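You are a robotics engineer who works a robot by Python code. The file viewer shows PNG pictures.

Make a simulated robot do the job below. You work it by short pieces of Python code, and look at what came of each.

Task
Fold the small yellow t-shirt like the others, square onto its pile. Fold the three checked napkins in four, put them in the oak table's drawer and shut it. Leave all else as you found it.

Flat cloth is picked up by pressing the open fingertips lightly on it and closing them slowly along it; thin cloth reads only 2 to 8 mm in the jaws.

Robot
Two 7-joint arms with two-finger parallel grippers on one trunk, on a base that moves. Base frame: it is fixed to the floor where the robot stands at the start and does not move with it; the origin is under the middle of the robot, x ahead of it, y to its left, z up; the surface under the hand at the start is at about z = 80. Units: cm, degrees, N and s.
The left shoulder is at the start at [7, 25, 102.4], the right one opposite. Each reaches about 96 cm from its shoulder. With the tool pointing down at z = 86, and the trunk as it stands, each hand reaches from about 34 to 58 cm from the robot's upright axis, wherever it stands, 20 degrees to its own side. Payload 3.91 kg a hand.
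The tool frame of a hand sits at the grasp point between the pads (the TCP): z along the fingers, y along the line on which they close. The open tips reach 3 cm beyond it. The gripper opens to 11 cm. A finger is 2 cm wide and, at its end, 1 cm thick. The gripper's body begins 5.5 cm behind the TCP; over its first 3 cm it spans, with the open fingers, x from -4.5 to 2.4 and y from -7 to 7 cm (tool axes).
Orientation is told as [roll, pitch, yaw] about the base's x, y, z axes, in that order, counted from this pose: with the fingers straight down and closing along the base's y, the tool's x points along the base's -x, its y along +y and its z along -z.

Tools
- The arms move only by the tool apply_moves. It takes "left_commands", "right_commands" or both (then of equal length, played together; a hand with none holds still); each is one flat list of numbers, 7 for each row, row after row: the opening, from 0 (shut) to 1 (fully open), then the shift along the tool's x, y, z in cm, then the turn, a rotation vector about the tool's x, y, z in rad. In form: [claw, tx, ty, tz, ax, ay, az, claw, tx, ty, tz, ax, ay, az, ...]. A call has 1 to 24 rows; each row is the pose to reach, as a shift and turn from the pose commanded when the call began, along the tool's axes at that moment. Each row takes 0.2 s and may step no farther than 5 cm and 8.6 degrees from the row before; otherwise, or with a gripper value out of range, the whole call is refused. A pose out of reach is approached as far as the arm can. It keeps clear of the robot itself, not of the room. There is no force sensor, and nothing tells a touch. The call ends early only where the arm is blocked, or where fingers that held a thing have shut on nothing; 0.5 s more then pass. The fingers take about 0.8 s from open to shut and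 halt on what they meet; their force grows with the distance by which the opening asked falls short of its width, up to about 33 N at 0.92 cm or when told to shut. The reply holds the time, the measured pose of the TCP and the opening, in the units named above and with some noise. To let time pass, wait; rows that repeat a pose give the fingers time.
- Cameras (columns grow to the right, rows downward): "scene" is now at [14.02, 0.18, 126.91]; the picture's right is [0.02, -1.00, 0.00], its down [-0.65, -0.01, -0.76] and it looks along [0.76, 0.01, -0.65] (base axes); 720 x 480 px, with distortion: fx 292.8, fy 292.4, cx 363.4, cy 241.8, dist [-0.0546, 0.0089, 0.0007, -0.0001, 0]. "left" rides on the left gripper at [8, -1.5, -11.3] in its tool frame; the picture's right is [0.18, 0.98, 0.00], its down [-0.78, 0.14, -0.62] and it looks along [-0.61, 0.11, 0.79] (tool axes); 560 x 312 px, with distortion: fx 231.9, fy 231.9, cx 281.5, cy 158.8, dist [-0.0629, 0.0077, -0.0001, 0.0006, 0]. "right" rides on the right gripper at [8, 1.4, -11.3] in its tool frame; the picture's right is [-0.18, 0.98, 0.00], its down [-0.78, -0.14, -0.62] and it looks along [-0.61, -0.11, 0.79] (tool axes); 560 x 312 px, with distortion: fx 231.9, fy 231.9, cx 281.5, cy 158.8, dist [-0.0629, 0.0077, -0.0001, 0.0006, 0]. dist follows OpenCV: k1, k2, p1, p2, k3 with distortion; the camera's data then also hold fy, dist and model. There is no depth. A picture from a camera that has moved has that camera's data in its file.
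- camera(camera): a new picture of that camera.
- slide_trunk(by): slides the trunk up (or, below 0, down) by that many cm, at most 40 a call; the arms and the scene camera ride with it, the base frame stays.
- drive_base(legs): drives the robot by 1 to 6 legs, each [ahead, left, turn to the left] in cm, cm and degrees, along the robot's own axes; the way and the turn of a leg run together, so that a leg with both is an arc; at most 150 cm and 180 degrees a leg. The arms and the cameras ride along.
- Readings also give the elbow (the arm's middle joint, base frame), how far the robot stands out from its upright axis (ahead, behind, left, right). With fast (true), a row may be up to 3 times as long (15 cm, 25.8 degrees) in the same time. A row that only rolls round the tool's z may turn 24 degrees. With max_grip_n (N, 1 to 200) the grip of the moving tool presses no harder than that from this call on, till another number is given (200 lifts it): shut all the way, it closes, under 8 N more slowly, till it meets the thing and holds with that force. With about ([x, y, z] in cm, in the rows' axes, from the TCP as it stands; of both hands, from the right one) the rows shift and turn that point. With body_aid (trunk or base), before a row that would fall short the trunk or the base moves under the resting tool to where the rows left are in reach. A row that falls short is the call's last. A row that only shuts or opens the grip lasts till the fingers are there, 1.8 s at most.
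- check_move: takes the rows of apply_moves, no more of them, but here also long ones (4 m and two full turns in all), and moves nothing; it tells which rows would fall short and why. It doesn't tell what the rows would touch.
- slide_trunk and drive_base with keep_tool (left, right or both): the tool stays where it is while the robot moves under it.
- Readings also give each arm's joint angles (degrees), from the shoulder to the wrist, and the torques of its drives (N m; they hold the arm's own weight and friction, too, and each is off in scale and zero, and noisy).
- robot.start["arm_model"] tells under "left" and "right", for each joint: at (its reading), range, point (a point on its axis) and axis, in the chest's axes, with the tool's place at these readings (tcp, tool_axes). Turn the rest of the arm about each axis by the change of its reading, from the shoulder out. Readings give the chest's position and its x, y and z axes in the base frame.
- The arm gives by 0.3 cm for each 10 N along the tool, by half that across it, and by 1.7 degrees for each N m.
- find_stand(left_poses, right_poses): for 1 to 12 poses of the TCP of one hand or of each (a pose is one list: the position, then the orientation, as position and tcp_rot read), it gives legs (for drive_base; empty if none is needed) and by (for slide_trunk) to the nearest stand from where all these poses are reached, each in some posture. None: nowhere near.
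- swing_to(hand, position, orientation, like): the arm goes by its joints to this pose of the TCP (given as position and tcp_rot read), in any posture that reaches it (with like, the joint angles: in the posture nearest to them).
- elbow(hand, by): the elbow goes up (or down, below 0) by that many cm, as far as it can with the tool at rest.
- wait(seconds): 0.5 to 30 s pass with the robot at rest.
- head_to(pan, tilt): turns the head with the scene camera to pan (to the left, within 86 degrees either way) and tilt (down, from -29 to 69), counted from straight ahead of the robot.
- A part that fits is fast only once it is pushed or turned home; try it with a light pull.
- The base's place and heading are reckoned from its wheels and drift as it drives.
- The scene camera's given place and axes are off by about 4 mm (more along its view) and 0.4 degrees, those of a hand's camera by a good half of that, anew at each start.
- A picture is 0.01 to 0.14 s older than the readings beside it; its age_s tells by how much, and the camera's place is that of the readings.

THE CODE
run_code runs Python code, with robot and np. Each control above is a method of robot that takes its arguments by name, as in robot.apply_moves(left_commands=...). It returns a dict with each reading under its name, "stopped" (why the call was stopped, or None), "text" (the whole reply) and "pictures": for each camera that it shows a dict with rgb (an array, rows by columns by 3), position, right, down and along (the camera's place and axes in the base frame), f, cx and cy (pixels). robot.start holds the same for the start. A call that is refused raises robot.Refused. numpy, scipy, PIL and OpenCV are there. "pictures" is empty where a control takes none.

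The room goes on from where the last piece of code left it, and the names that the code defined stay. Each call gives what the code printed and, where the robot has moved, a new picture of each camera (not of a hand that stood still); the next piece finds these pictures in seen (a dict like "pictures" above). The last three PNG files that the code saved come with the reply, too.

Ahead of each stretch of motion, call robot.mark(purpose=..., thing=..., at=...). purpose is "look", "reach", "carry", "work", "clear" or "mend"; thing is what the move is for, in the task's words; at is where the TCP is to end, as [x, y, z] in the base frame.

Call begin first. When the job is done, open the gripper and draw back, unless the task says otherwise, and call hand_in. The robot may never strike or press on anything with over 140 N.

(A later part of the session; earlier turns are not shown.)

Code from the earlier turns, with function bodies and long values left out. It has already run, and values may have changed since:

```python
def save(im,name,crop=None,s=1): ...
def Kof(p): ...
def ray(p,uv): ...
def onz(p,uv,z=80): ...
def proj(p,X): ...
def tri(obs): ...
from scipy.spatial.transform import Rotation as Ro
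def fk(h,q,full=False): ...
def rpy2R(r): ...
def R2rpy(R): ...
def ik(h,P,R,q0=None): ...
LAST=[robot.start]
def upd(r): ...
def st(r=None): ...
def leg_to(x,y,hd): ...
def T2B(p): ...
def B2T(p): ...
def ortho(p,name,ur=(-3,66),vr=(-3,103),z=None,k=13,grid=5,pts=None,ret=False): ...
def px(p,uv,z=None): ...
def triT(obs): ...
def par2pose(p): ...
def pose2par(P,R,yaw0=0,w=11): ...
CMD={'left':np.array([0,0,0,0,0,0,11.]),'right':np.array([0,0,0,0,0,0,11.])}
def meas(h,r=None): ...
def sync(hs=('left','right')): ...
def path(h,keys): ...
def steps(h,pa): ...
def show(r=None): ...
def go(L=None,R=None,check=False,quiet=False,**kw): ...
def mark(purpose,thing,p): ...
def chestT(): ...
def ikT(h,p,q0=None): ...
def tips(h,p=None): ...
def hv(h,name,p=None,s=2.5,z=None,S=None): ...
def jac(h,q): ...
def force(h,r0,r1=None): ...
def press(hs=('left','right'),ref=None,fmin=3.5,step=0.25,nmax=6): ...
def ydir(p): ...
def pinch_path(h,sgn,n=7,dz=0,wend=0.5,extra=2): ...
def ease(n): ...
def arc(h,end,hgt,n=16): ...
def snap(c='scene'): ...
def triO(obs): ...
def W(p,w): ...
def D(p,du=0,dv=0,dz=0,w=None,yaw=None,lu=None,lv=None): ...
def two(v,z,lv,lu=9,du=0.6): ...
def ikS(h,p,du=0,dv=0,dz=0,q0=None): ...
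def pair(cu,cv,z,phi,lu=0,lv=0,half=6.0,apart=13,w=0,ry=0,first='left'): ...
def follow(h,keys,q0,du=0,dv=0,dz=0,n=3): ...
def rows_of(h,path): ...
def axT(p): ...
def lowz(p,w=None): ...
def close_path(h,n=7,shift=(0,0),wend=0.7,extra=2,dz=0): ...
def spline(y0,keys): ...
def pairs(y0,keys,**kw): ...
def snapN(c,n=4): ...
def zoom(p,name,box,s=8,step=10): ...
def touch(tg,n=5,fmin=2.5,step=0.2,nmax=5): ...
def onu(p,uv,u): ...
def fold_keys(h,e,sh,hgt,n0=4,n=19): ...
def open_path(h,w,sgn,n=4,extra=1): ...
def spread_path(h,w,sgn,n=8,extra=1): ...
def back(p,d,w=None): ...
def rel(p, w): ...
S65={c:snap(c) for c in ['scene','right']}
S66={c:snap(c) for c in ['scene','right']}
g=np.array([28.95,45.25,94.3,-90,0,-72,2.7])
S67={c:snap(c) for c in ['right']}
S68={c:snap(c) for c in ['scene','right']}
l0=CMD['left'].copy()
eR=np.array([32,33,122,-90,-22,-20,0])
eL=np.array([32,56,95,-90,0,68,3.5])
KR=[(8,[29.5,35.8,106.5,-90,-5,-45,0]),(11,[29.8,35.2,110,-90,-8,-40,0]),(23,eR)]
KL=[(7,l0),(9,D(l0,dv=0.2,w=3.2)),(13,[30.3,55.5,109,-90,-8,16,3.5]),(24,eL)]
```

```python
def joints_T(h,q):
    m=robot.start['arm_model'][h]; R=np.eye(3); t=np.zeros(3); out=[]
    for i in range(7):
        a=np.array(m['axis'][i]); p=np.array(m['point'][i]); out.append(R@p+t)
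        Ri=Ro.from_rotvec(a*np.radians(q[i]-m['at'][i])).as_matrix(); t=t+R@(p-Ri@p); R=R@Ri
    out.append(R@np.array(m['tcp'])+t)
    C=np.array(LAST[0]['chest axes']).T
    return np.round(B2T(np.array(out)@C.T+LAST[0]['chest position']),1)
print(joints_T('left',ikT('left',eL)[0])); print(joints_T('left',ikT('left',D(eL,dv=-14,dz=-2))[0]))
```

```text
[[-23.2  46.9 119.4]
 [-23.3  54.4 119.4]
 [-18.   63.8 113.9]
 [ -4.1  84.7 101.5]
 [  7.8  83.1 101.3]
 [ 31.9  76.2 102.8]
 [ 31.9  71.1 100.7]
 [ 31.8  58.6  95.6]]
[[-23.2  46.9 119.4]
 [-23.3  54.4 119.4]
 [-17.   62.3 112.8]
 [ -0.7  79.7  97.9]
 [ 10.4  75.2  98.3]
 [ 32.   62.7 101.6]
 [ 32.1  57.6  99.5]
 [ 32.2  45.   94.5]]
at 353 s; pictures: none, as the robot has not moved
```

```python
eR=np.array([32,33,124,-90,-22,-20,0]); eL=np.array([32,54,99,-90,-5,55,3.5])
print(joints_T('left',ikT('left',eL)[0])[3:6]); print(joints_T('left',ikT('left',D(eL,dv=-14,dz=-4))[0])[3:6])
KR=[(8,[29.5,35.8,106.5,-90,-5,-45,0]),(11,[29.8,35.2,110,-90,-8,-40,0]),(23,eR)]
KL=[(7,l0),(9,D(l0,dv=0.2,w=3.2)),(13,[30.3,55,109,-90,-8,14,3.5]),(23,eL)]
mark('mend','blue checked napkin',eR)
r=go(KL,KR); print(B2T(r['left_elbow']) if 'left_elbow' in r else [k for k in r if 'elbow' in k])
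S69={c:snap(c) for c in ['scene','left','right']}
zoom(S69['scene'],'a.png',(250,0,420,190),s=5); hv('left','l.png',S=S69); hv('right','r.png',S=S69)
```

```text
[[ -3.   86.7 107.1]
 [  8.3  83.  108. ]
 [ 30.4  71.4 111.4]]
[[  1.8  81.1 103. ]
 [ 11.8  74.6 104. ]
 [ 30.4  58.  107.7]]
stopped: None t 357.8
l meas [ 32.01  54.16  98.92 -89.79  -5.2   54.79   3.33] cmd [ 32.   54.   99.  -90.   -5.   55.    3.5] 
   q [59.7, 58.4, -59.4, 91.4, 123.2, -65.8, -71.0] tq [21.09, 4.37, 10.76, 2.05, 0.64, 0.75, 0.11]
r meas [ 31.93  33.22 124.06 -89.8  -22.03 -19.99   0.19] cmd [ 32.  33. 124. -90. -22. -20.   0.] 
   q [136.1, 17.4, -116.4, 92.3, -58.1, 53.9, -24.5] tq [28.88, 1.24, 9.07, -3.88, -0.28, -0.79, 0.18]
[ -3.67  87.64 109.02]
at 358 s; pictures: scene, right, left, a.png, l.png, r.png
```

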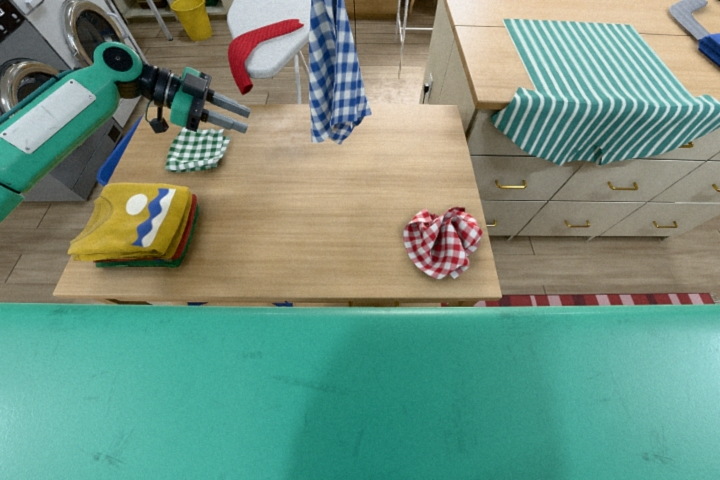

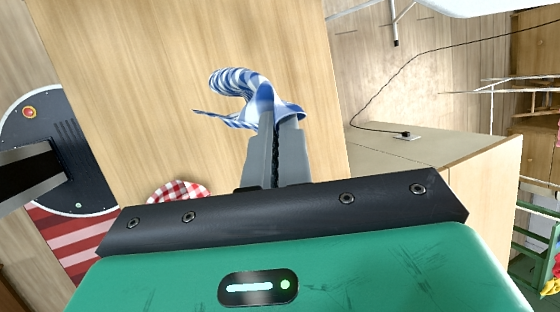

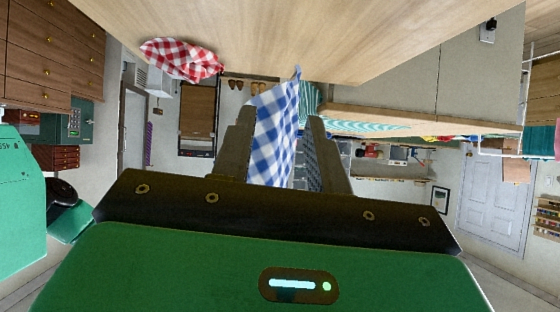

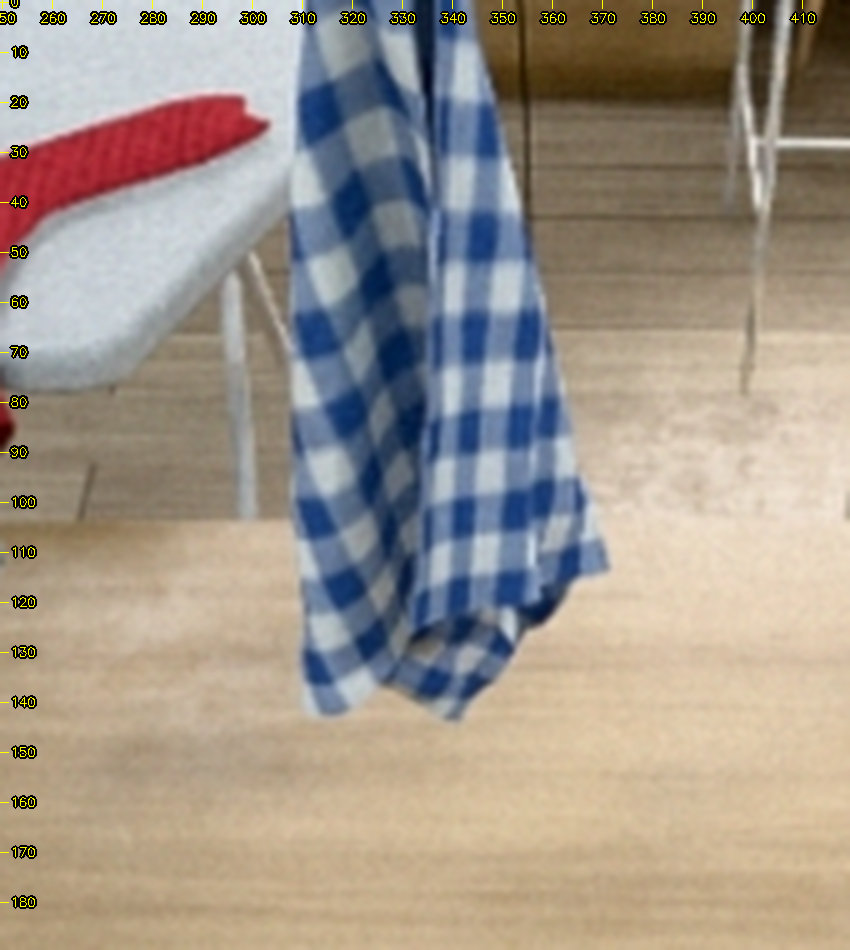

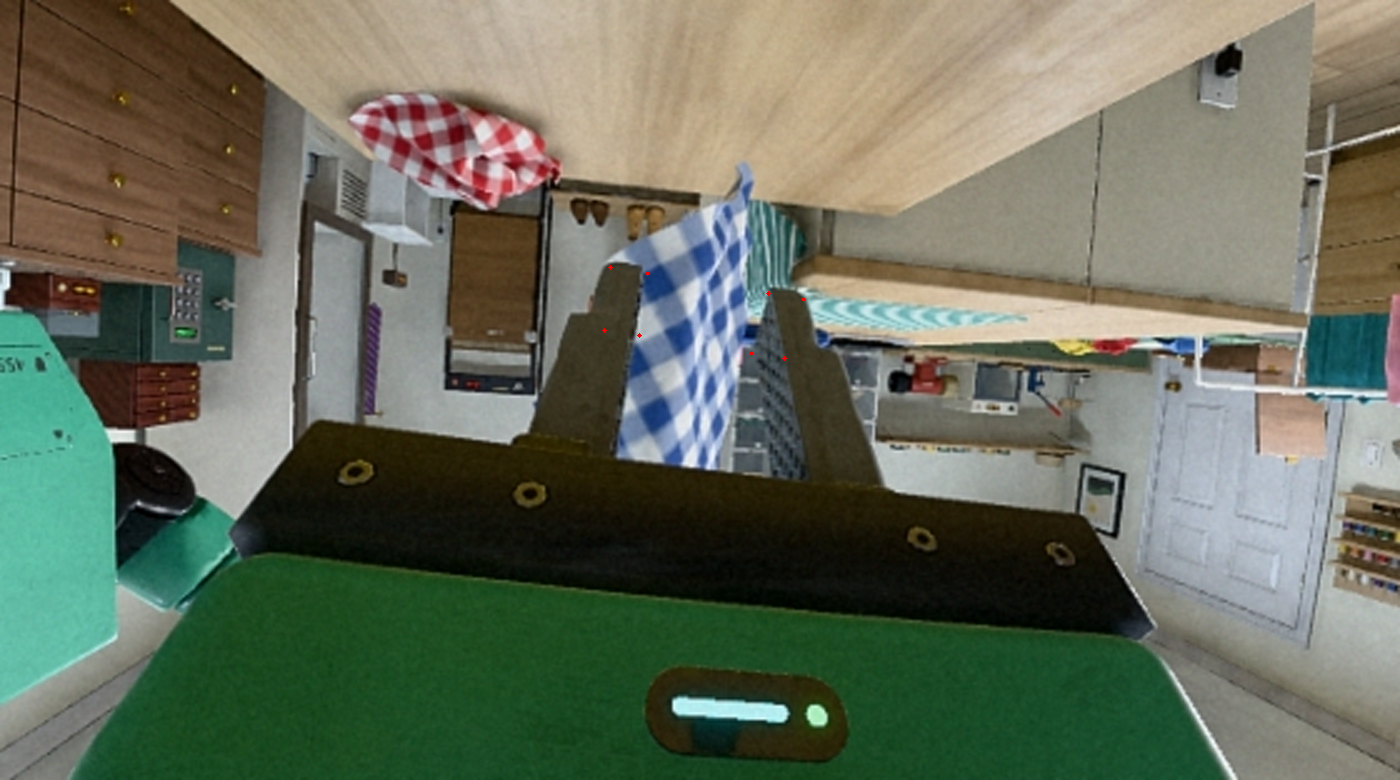

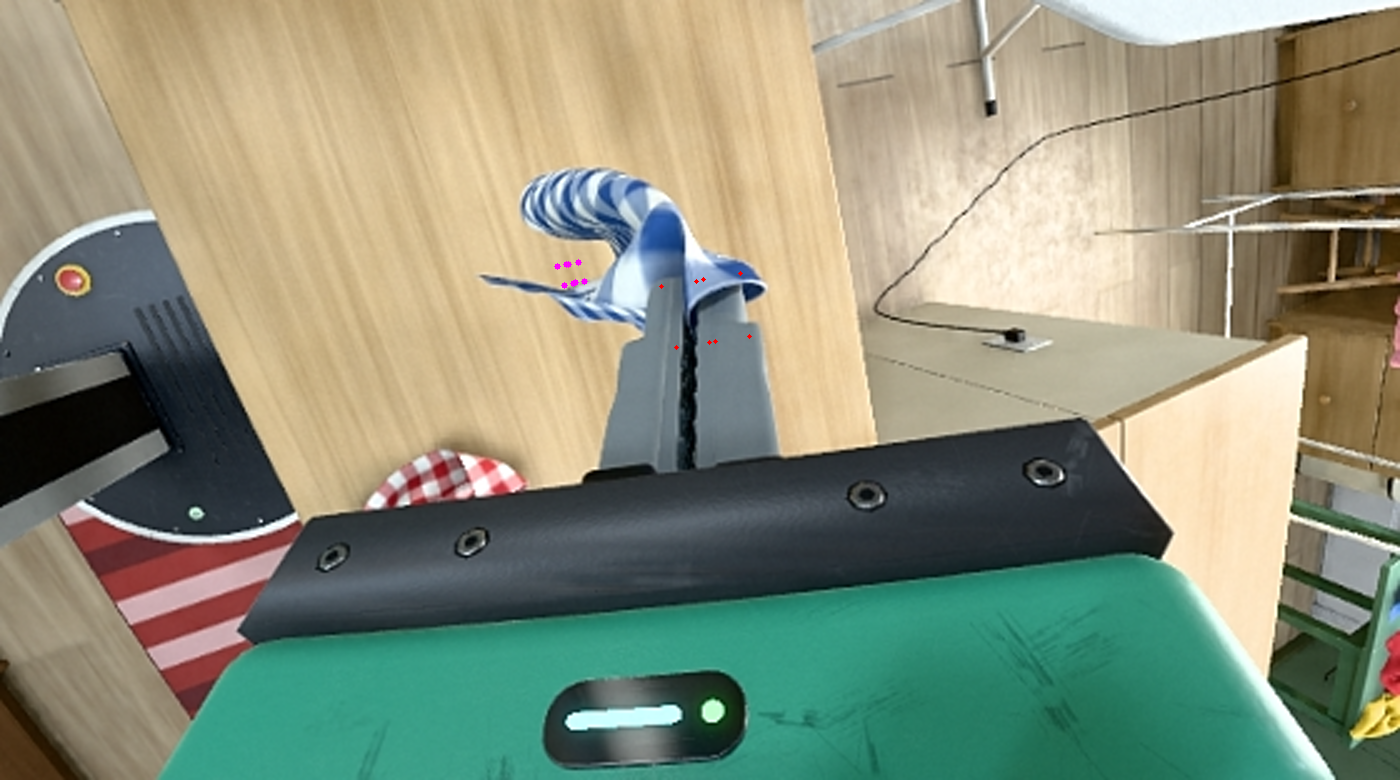

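```python
S70={c:snap(c) for c in ['scene','left','right']}
zoom(S70['right'],'a.png',(185,58,315,145),s=9); zoom(S70['scene'],'b.png',(298,60,385,152),s=10); zoom(S70['left'],'c.png',(225,55,325,195),s=7)
print('C1',triT([(S70['scene'],(332,128)),(S70['right'],(192,110.4))]))
print('C3',triT([(S70['scene'],(341,144)),(S70['left'],(297.5,65))]))
```

```text
C1 (array([ 25.13,  35.37, 103.71]), array([0.02, 0.02]))
C3 (array([36.85, 35.22, 88.06]), array([0.46, 0.46]))
at 359 s; pictures: a.png, b.png, c.png
```

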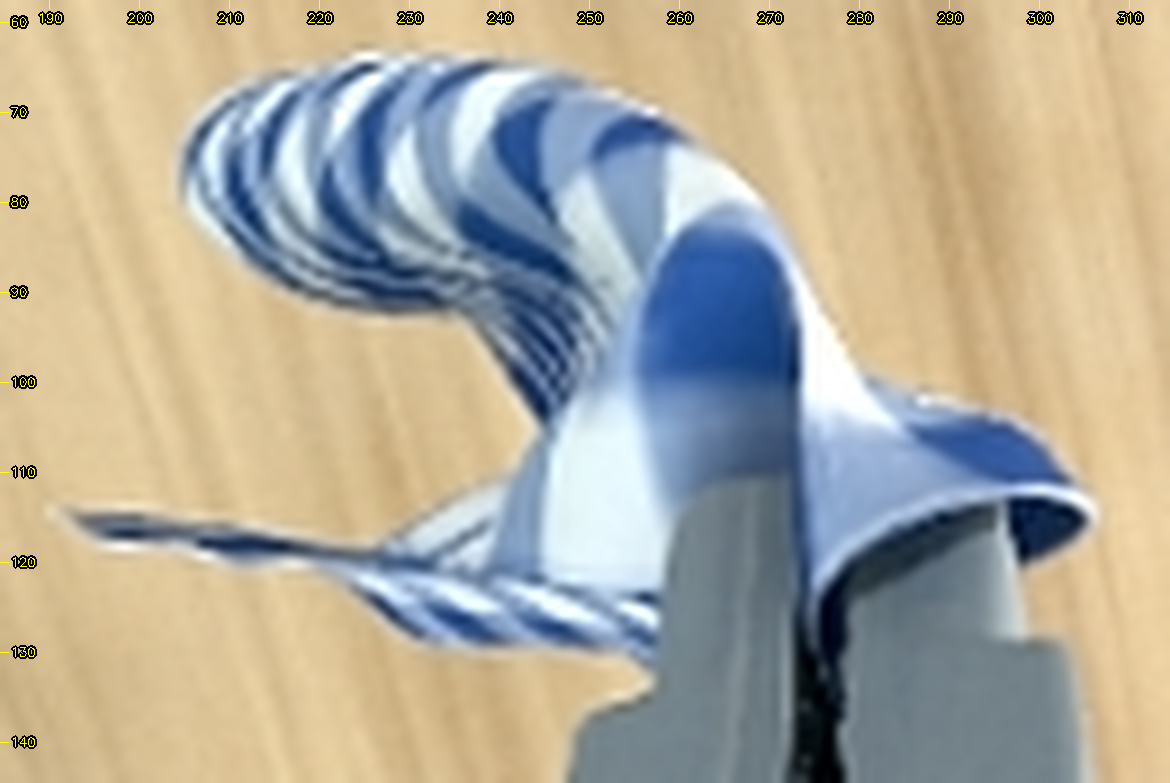

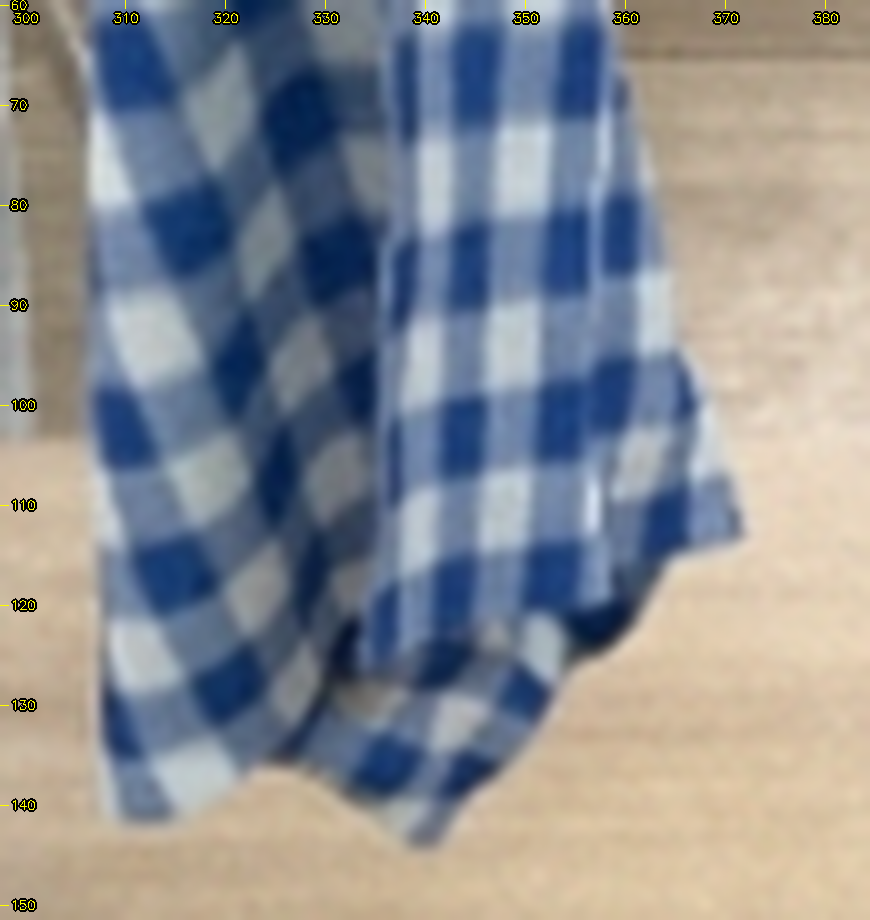

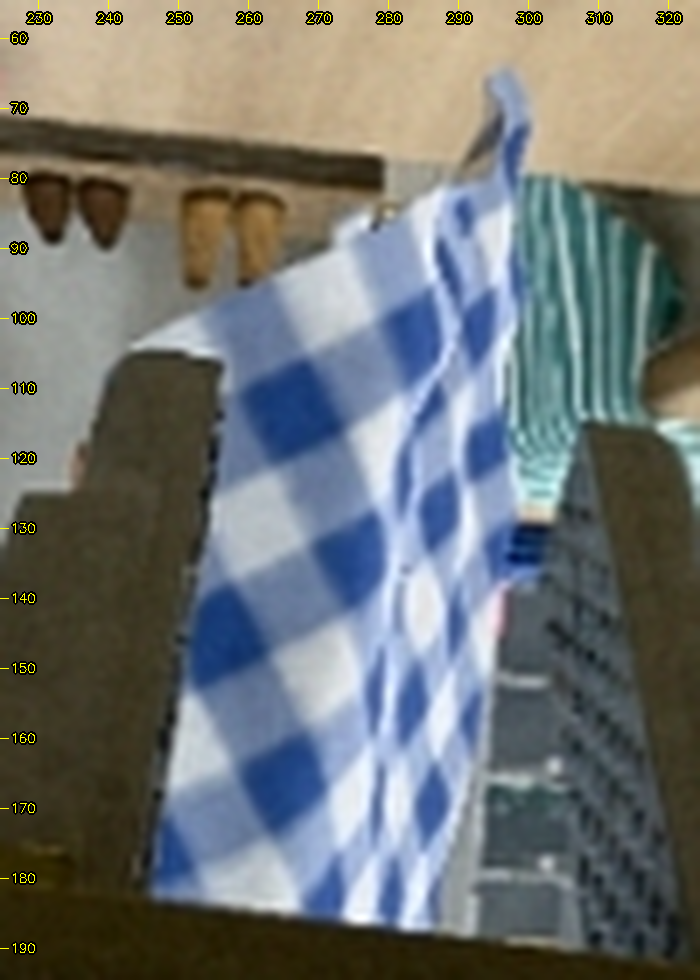

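```python
eR=np.array([35,33,124,-136,-22,-20,0]); eL=np.array([30.5,48.5,106,-82,-8,60,3.5])
mark('mend','blue checked napkin',eL)
r=go([(10,eL)],[(10,eR)])
time_=robot.wait(seconds=0.6) if False else None
S71={c:snap(c) for c in ['scene','left','right']}
zoom(S71['scene'],'a.png',(230,10,400,170),s=6); hv('left','l.png',S=S71); hv('right','r.png',S=S71)
```

```text
stopped: None t 362.4
l meas [ 30.46  48.64 105.95 -82.18  -8.2   60.14   3.33] cmd [ 30.5  48.5 106.  -82.   -8.   60.    3.5] 
   q [62.2, 58.2, -57.2, 100.1, 123.6, -59.6, -54.8] tq [20.75, 3.89, 11.38, 1.91, 0.83, 0.78, 0.14]
r meas [  34.92   33.2   124.03 -136.01  -22.14  -19.98    0.19] cmd [  35.   33.  124. -136.  -22.  -20.    0.] 
   q [138.2, 13.5, -123.5, 86.8, -49.5, 50.3, 13.7] tq [29.68, 2.76, 8.22, -4.97, -0.19, -0.77, 0.22]
at 363 s; pictures: scene, right, left, a.png, l.png, r.png
```

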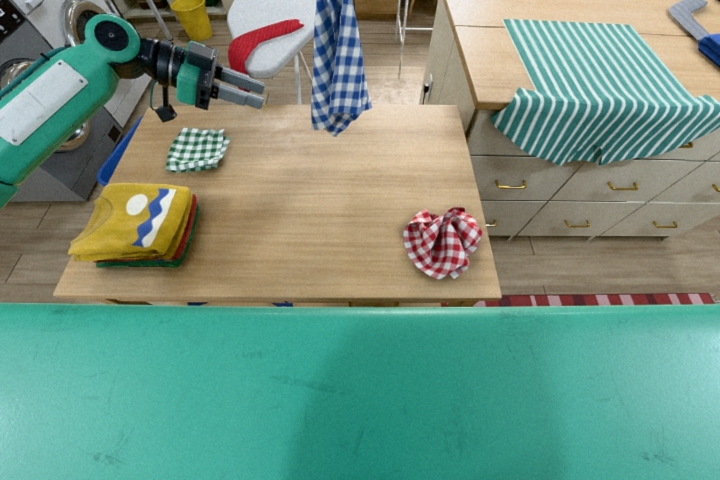

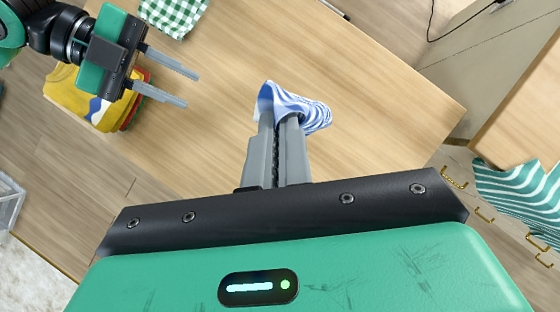

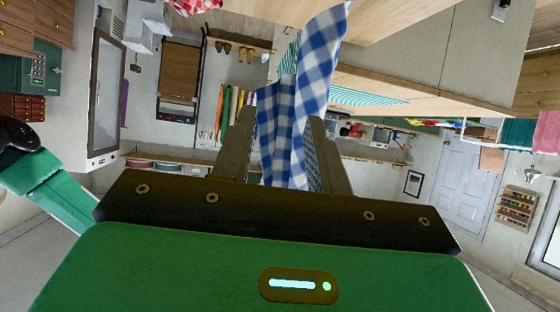

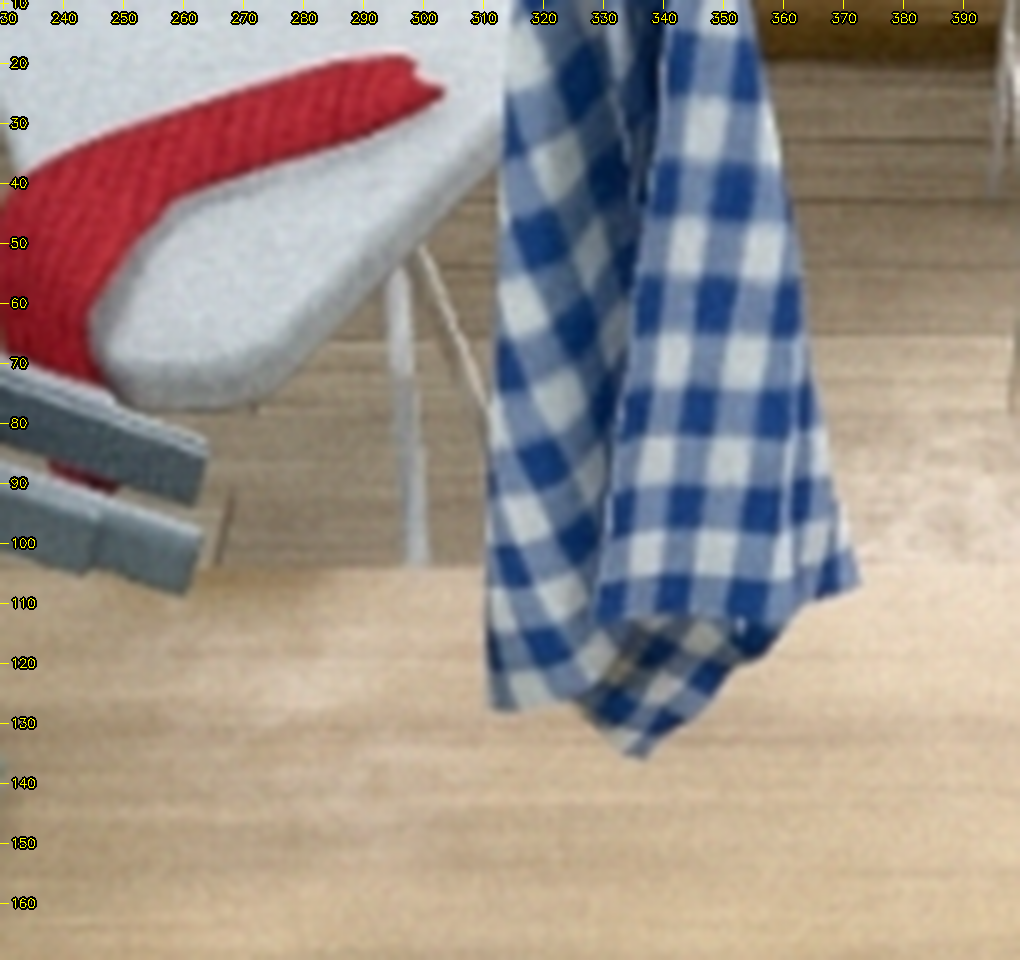

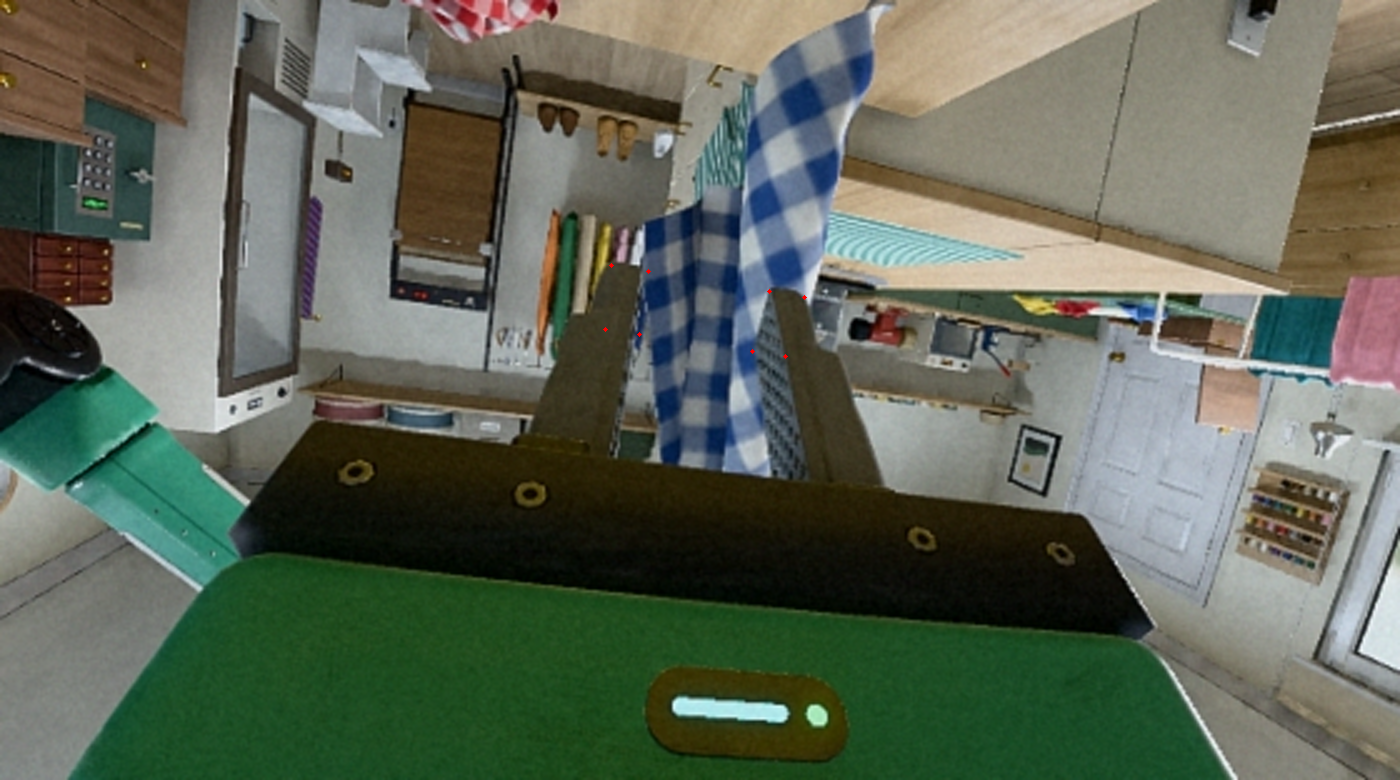

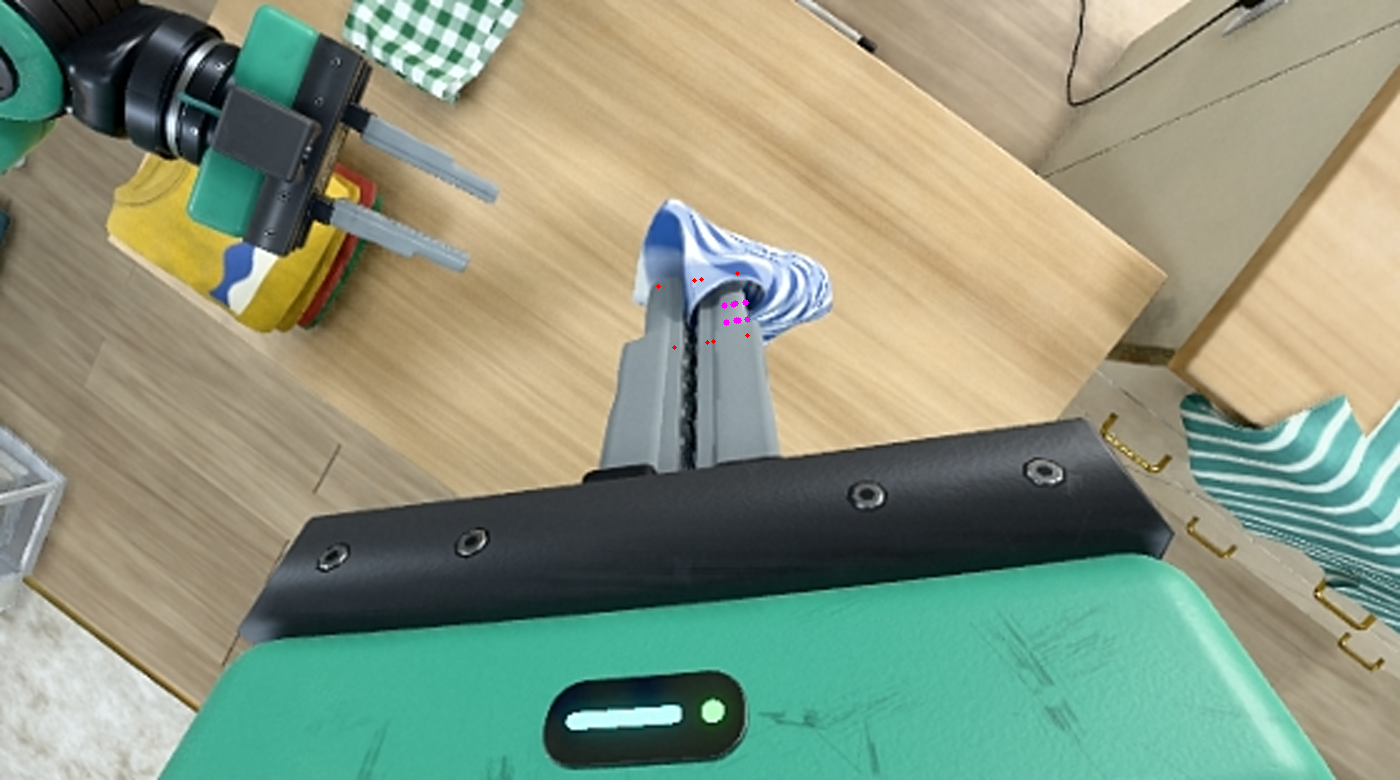

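```python
S72={c:snap(c) for c in ['scene','left']}
zoom(S72['left'],'a.png',(235,55,335,195),s=7); zoom(S72['scene'],'b.png',(298,50,385,142),s=10)
print('C1',triT([(S72['scene'],(328,114)),(S72['left'],(257.6,89))]))
```

```text
C1 (array([ 30.01,  36.52, 102.52]), array([0.39, 0.39]))
at 363 s; pictures: a.png, b.png
```

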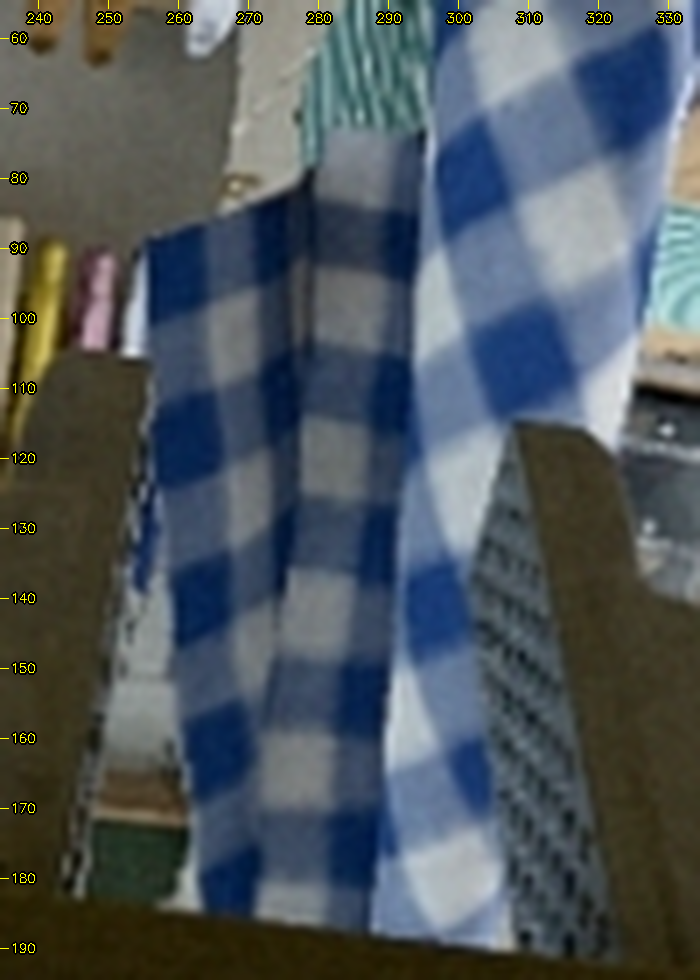

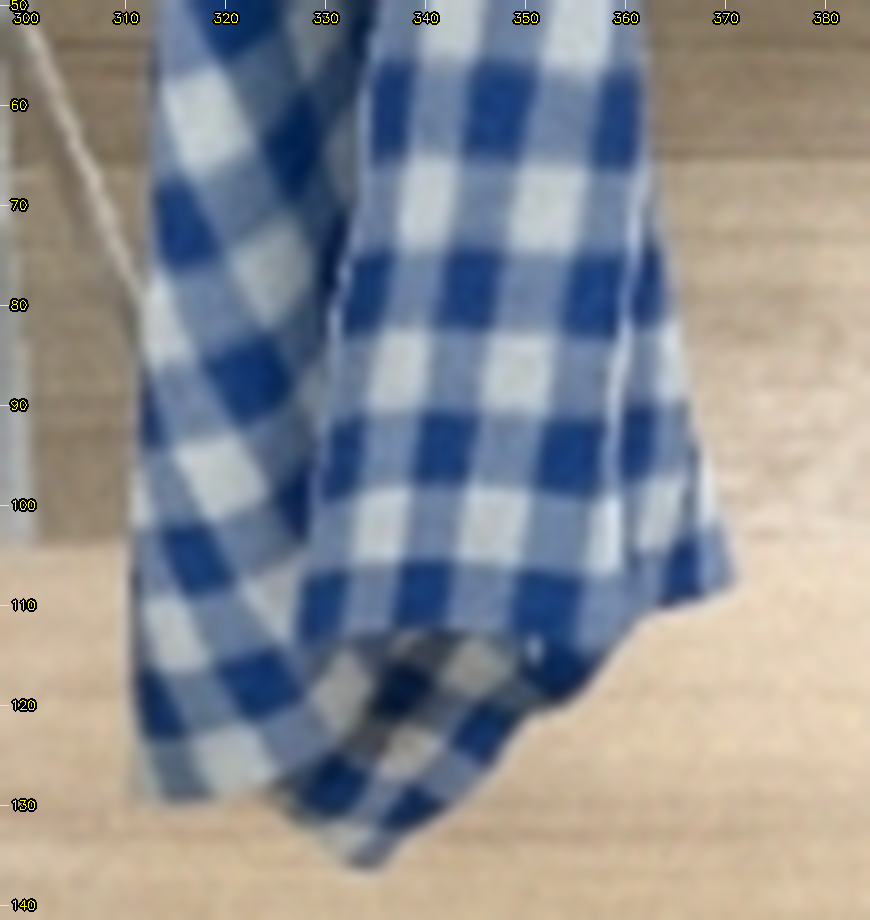

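```python
print('2 along',triT([(S72['scene'],(337.3,112.7)),(S72['left'],(270.5,84))]),'3 up',triT([(S72['scene'],(330,91)),(S72['left'],(257,122))]),'C1',triT([(S72['scene'],(326.7,114.3)),(S72['left'],(255.5,88.5))]))
g=np.array([31.0,35.0,103.1,-61,-32,58,3.2]); pre=back(g,5.2)
print(pre,ikT('left',pre)); 
mark('mend','blue checked napkin',g)
go([(8,pre)],None)
S73={c:snap(c) for c in ['scene','left']}
zoom(S73['left'],'a.png',(225,55,335,195),s=7); zoom(S73['scene'],'b.png',(280,50,385,142),s=9)
```

```text
2 along (array([ 31.72,  34.86, 101.42]), array([0.43, 0.43])) 3 up (array([ 30.75,  35.7 , 106.62]), array([0.69, 0.69])) C1 (array([ 29.77,  36.75, 102.58]), array([0.44, 0.44]))
[ 28.7   39.17 105.19 -61.   -32.    58.     3.2 ] (array([ 53.,  53., -54., 119.,  81., -39.,  -7.]), 0.0)
stopped: None t 365.0
l meas [ 28.7   39.31 105.21 -61.29 -31.81  58.17   3.33] cmd [ 28.7   39.17 105.19 -61.   -32.    58.     3.2 ] 
   q [65.9, 57.9, -70.3, 119.3, 83.7, -29.0, -5.8] tq [18.3, 2.21, 10.77, 1.31, -0.01, 1.28, 0.07]
r meas [  34.93   33.2   124.02 -136.01  -22.14  -19.98    0.19] cmd [  35.   33.  124. -136.  -22.  -20.    0.] 
   q [138.2, 13.5, -123.5, 86.7, -49.4, 50.4, 13.7] tq [29.5, 2.21, 8.23, -4.37, -0.12, -0.78, 0.19]
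at 365 s; pictures: scene, left, a.png, b.png
```

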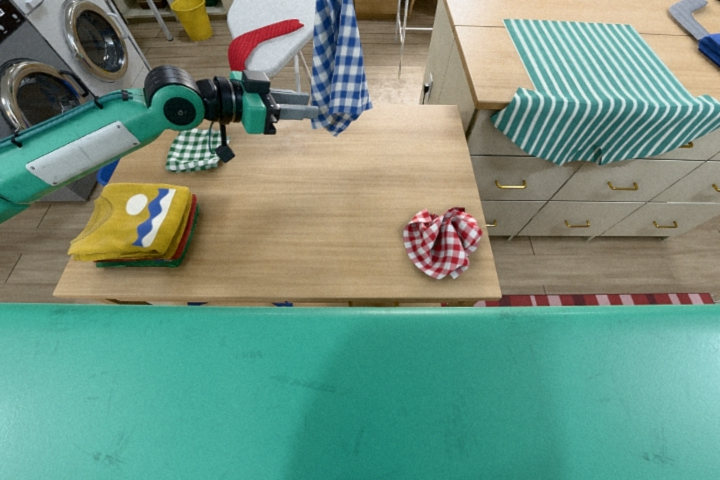

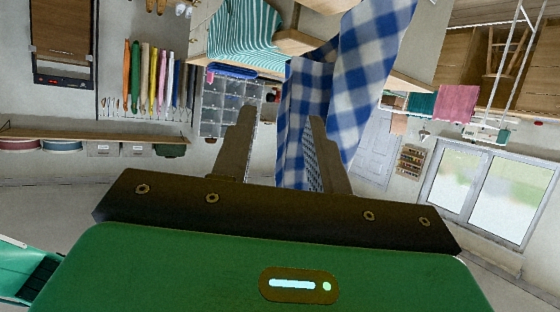

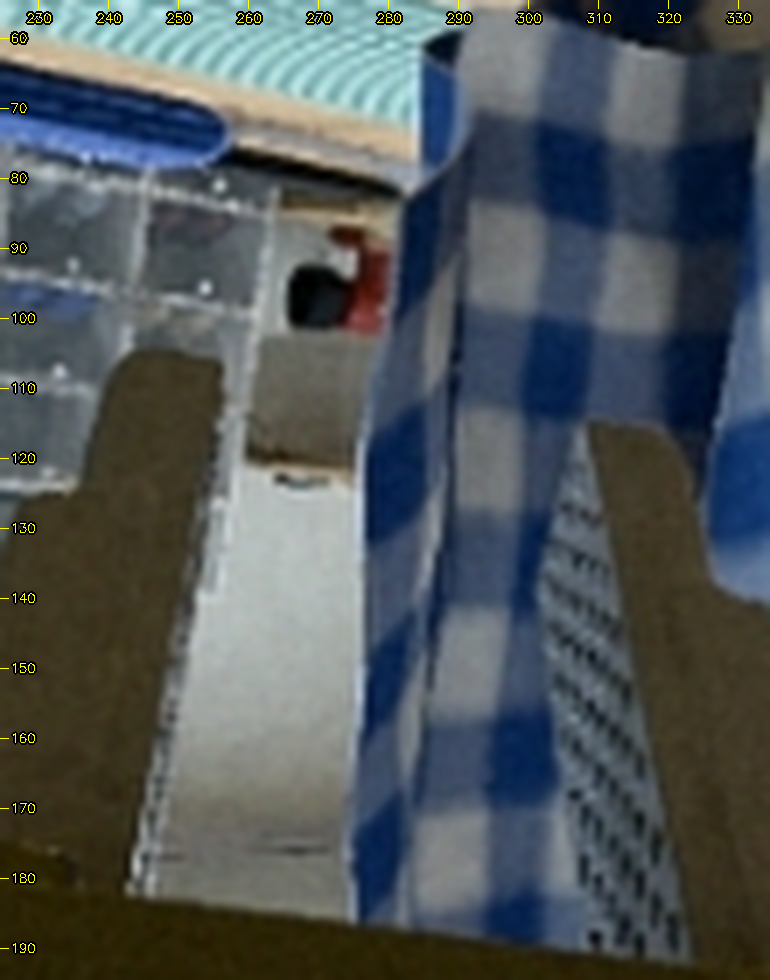

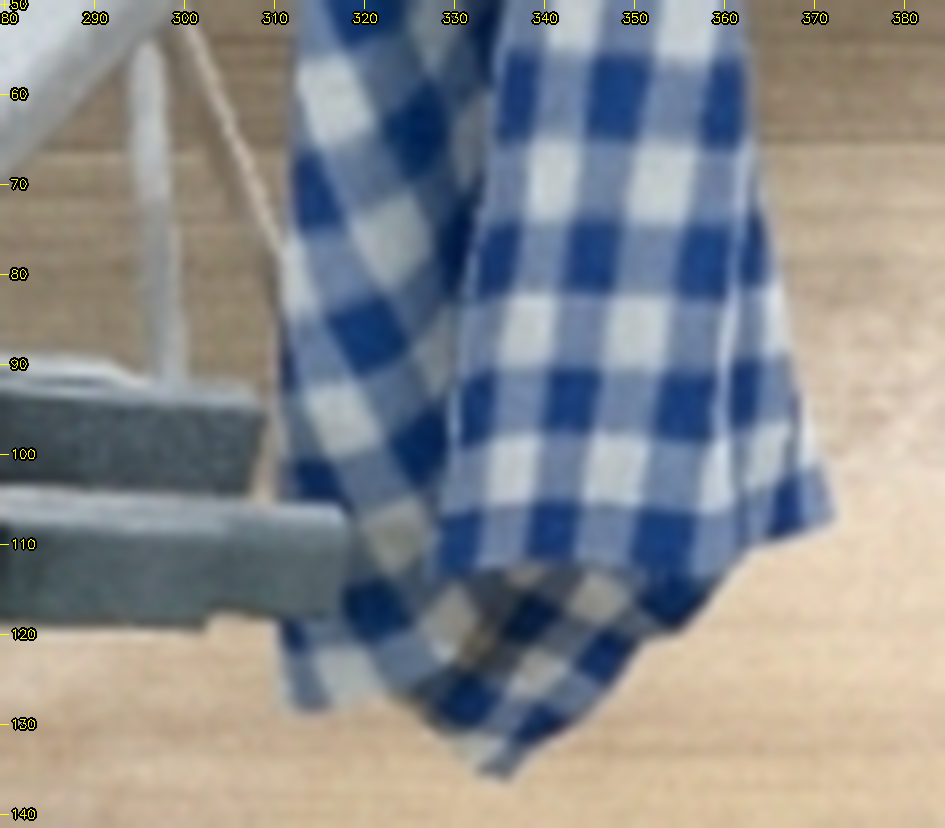

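```python
c1a=triT([(S72['left'],(255.5,88.5)),(S73['left'],(281.5,83))]); c1b=triT([(S73['scene'],(327.6,114)),(S73['left'],(281.5,83))]); print(c1a,c1b)
c1=(c1a[0]+c1b[0])/2 if np.linalg.norm(c1a[0]-c1b[0])<1.5 else c1b[0]
A=axT(g); g2=g.copy(); g2[:3]=c1+2.0*A[:,2]-1.05*A[:,0]+0.3*A[:,1]; print(g2)
go([(6,g2)],None,quiet=True)
S74={c:snap(c) for c in ['scene','left']}
zoom(S74['left'],'a.png',(225,55,335,195),s=7); zoom(S74['scene'],'b.png',(280,50,385,142),s=9)
```

```text
(array([ 29.45,  37.31, 102.26]), array([0.04, 0.04])) (array([ 30.22,  36.49, 102.4 ]), array([0.33, 0.33]))
[ 31.18  35.07 102.49 -61.   -32.    58.     3.2 ]
at 367 s; pictures: scene, left, a.png, b.png
```

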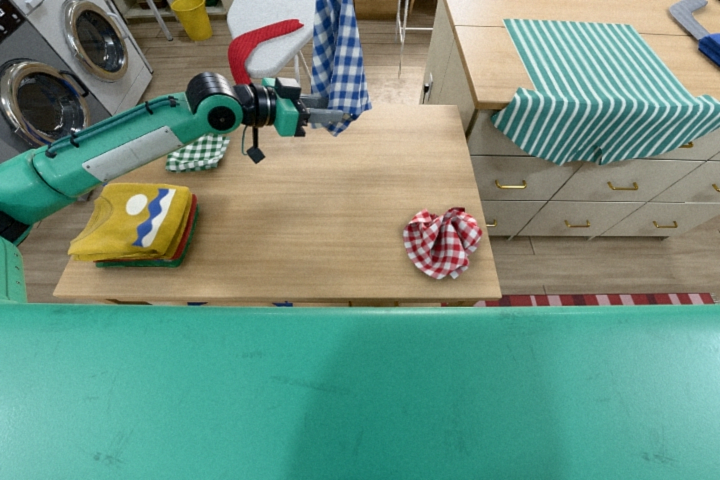

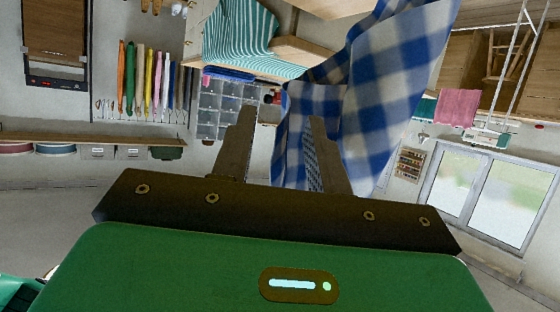

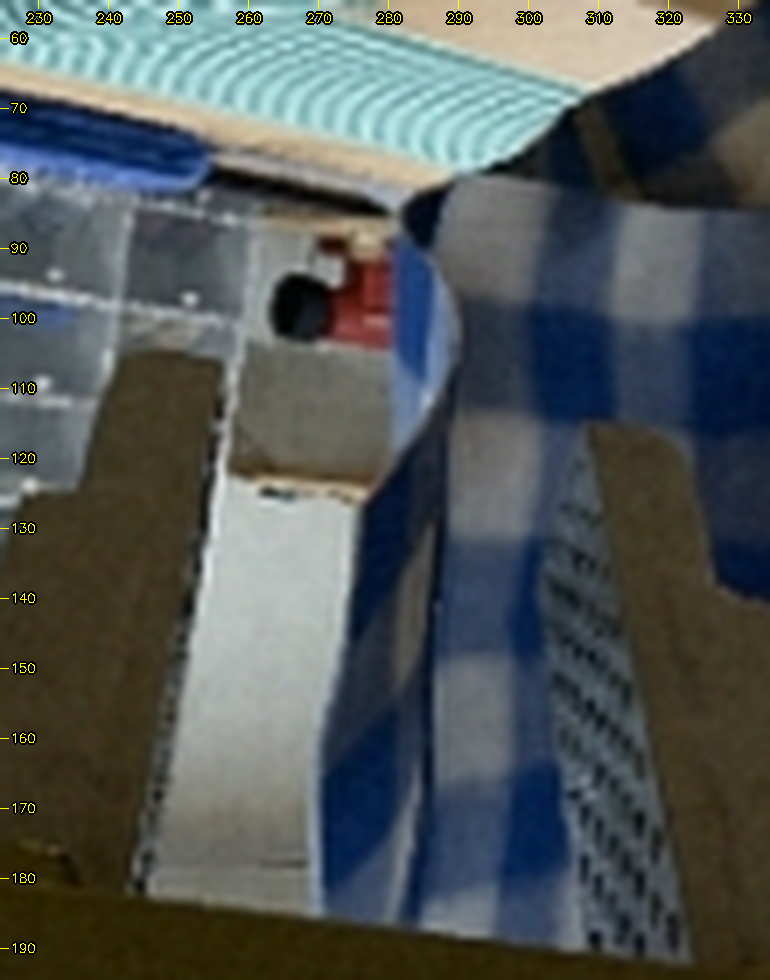

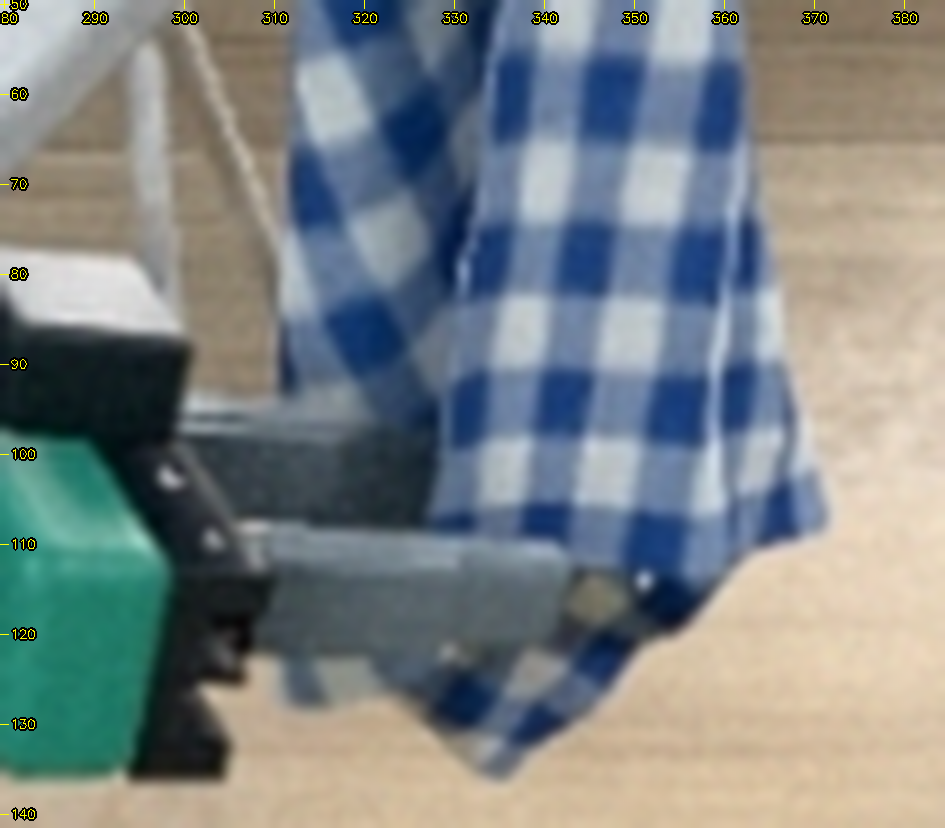

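```python
go([(1,W(g2,0))],None)
eL=np.array([15,44,116,-10,-8,10,0]); eR=np.array([39,36.5,117,-255,-15,0,0])
KL=[(9,[23,41.5,108,-45,-22,38,0]),(20,eL)]; KR=[(9,[37,34,122,-195,-20,-10,0]),(20,eR)]
PL,PR=path('left',KL),path('right',KR); print(np.linalg.norm(PL[:,:3]-PR[:,:3],axis=1))
print(ikT('left',eL),ikT('right',KR[0][1]),ikT('right',eR,q0=ikT('right',KR[0][1])[0]))
go(KL,KR,check=True)
```

```text
stopped: None t 367.2
l meas [ 31.18  35.23 102.5  -60.75 -32.18  57.97   0.19] cmd [ 31.18  35.07 102.49 -61.   -32.    58.     0.  ] 
   q [64.4, 50.2, -71.6, 114.3, 75.1, -28.6, -0.5] tq [21.76, 1.97, 10.98, 2.47, -0.06, 1.44, 0.11]
r meas [  34.93   33.18  124.03 -136.01  -22.14  -19.98    0.19] cmd [  35.   33.  124. -136.  -22.  -20.    0.] 
   q [138.2, 13.5, -123.5, 86.7, -49.4, 50.4, 13.7] tq [29.5, 3.36, 8.34, -4.45, -0.19, -0.89, 0.32]
[21.85 21.6  21.28 20.99 20.8  20.76 20.85 21.02 21.17 21.27 21.4  21.61 21.95 22.41 22.97 23.58 24.18 24.69 25.04 25.16]
(array([107.,  47., -78., 123., 107., -92.,  69.]), 0.0) (array([ 141.,    1., -136.,   77.,  -35.,   54.,   63.]), 0.0) (array([ 136.,  -13., -145.,   64.,  -26.,   63.,  117.]), 0.0)
{'left': array([1.7, 5.7]), 'right': array([0.8, 8.6])} every row is in reach
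at 368 s; pictures: scene, left
```

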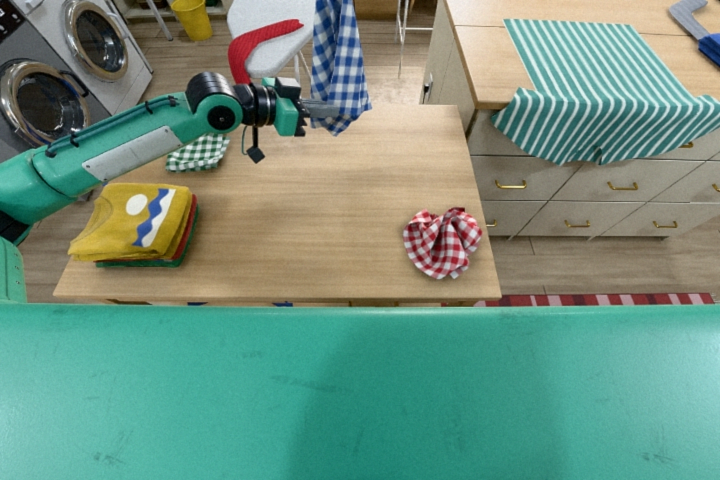

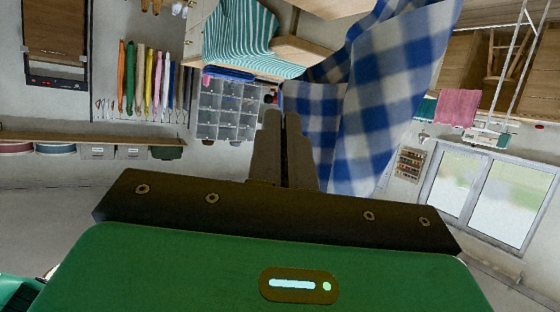

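```python
eL=np.array([17,43.5,113.5,-15,-8,10,0]); eR=np.array([38.7,36.5,114.5,-280,-15,0,0])
KL=[(10,[23.5,41.5,107,-45,-22,38,0]),(22,eL)]; KR=[(10,[37,34,121,-205,-20,-10,0]),(22,eR)]
PL,PR=path('left',KL),path('right',KR); print(np.linalg.norm(PL[:,:3]-PR[:,:3],axis=1))
go(KL,KR,check=True)
mark('mend','blue checked napkin',eL)
go(KL,KR)
S75={c:snap(c) for c in ['scene','left','right']}
zoom(S75['scene'],'a.png',(200,0,420,240),s=4); hv('left','l.png',S=S75); hv('right','r.png',S=S75)
```

```text
[21.87 21.66 21.38 21.09 20.86 20.72 20.69 20.73 20.81 20.84 20.8  20.74 20.72 20.77 20.91 21.16 21.48 21.84 22.21 22.53 22.74 22.82]
{'left': array([1.5, 4.8]), 'right': array([0.8, 9.1])} every row is in reach
stopped: None t 372.4
l meas [ 16.97  43.62 113.46 -15.    -7.81   9.98   0.19] cmd [ 17.   43.5 113.5 -15.   -8.   10.    0. ] 
   q [97.4, 45.8, -72.6, 122.8, 101.0, -94.7, 63.9] tq [19.3, -1.5, 8.12, -2.25, -0.3, 0.6, 0.05]
r meas [  38.64   36.67  114.46 -279.87  -14.94   -0.17    0.19] cmd [  38.7   36.5  114.5 -280.   -15.     0.     0. ] 
   q [130.3, -6.0, -132.2, 67.7, -45.2, 64.1, 153.2] tq [33.04, 7.83, 6.24, -5.01, -0.18, -0.18, 0.18]
at 373 s; pictures: scene, right, left, a.png, l.png, r.png
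```

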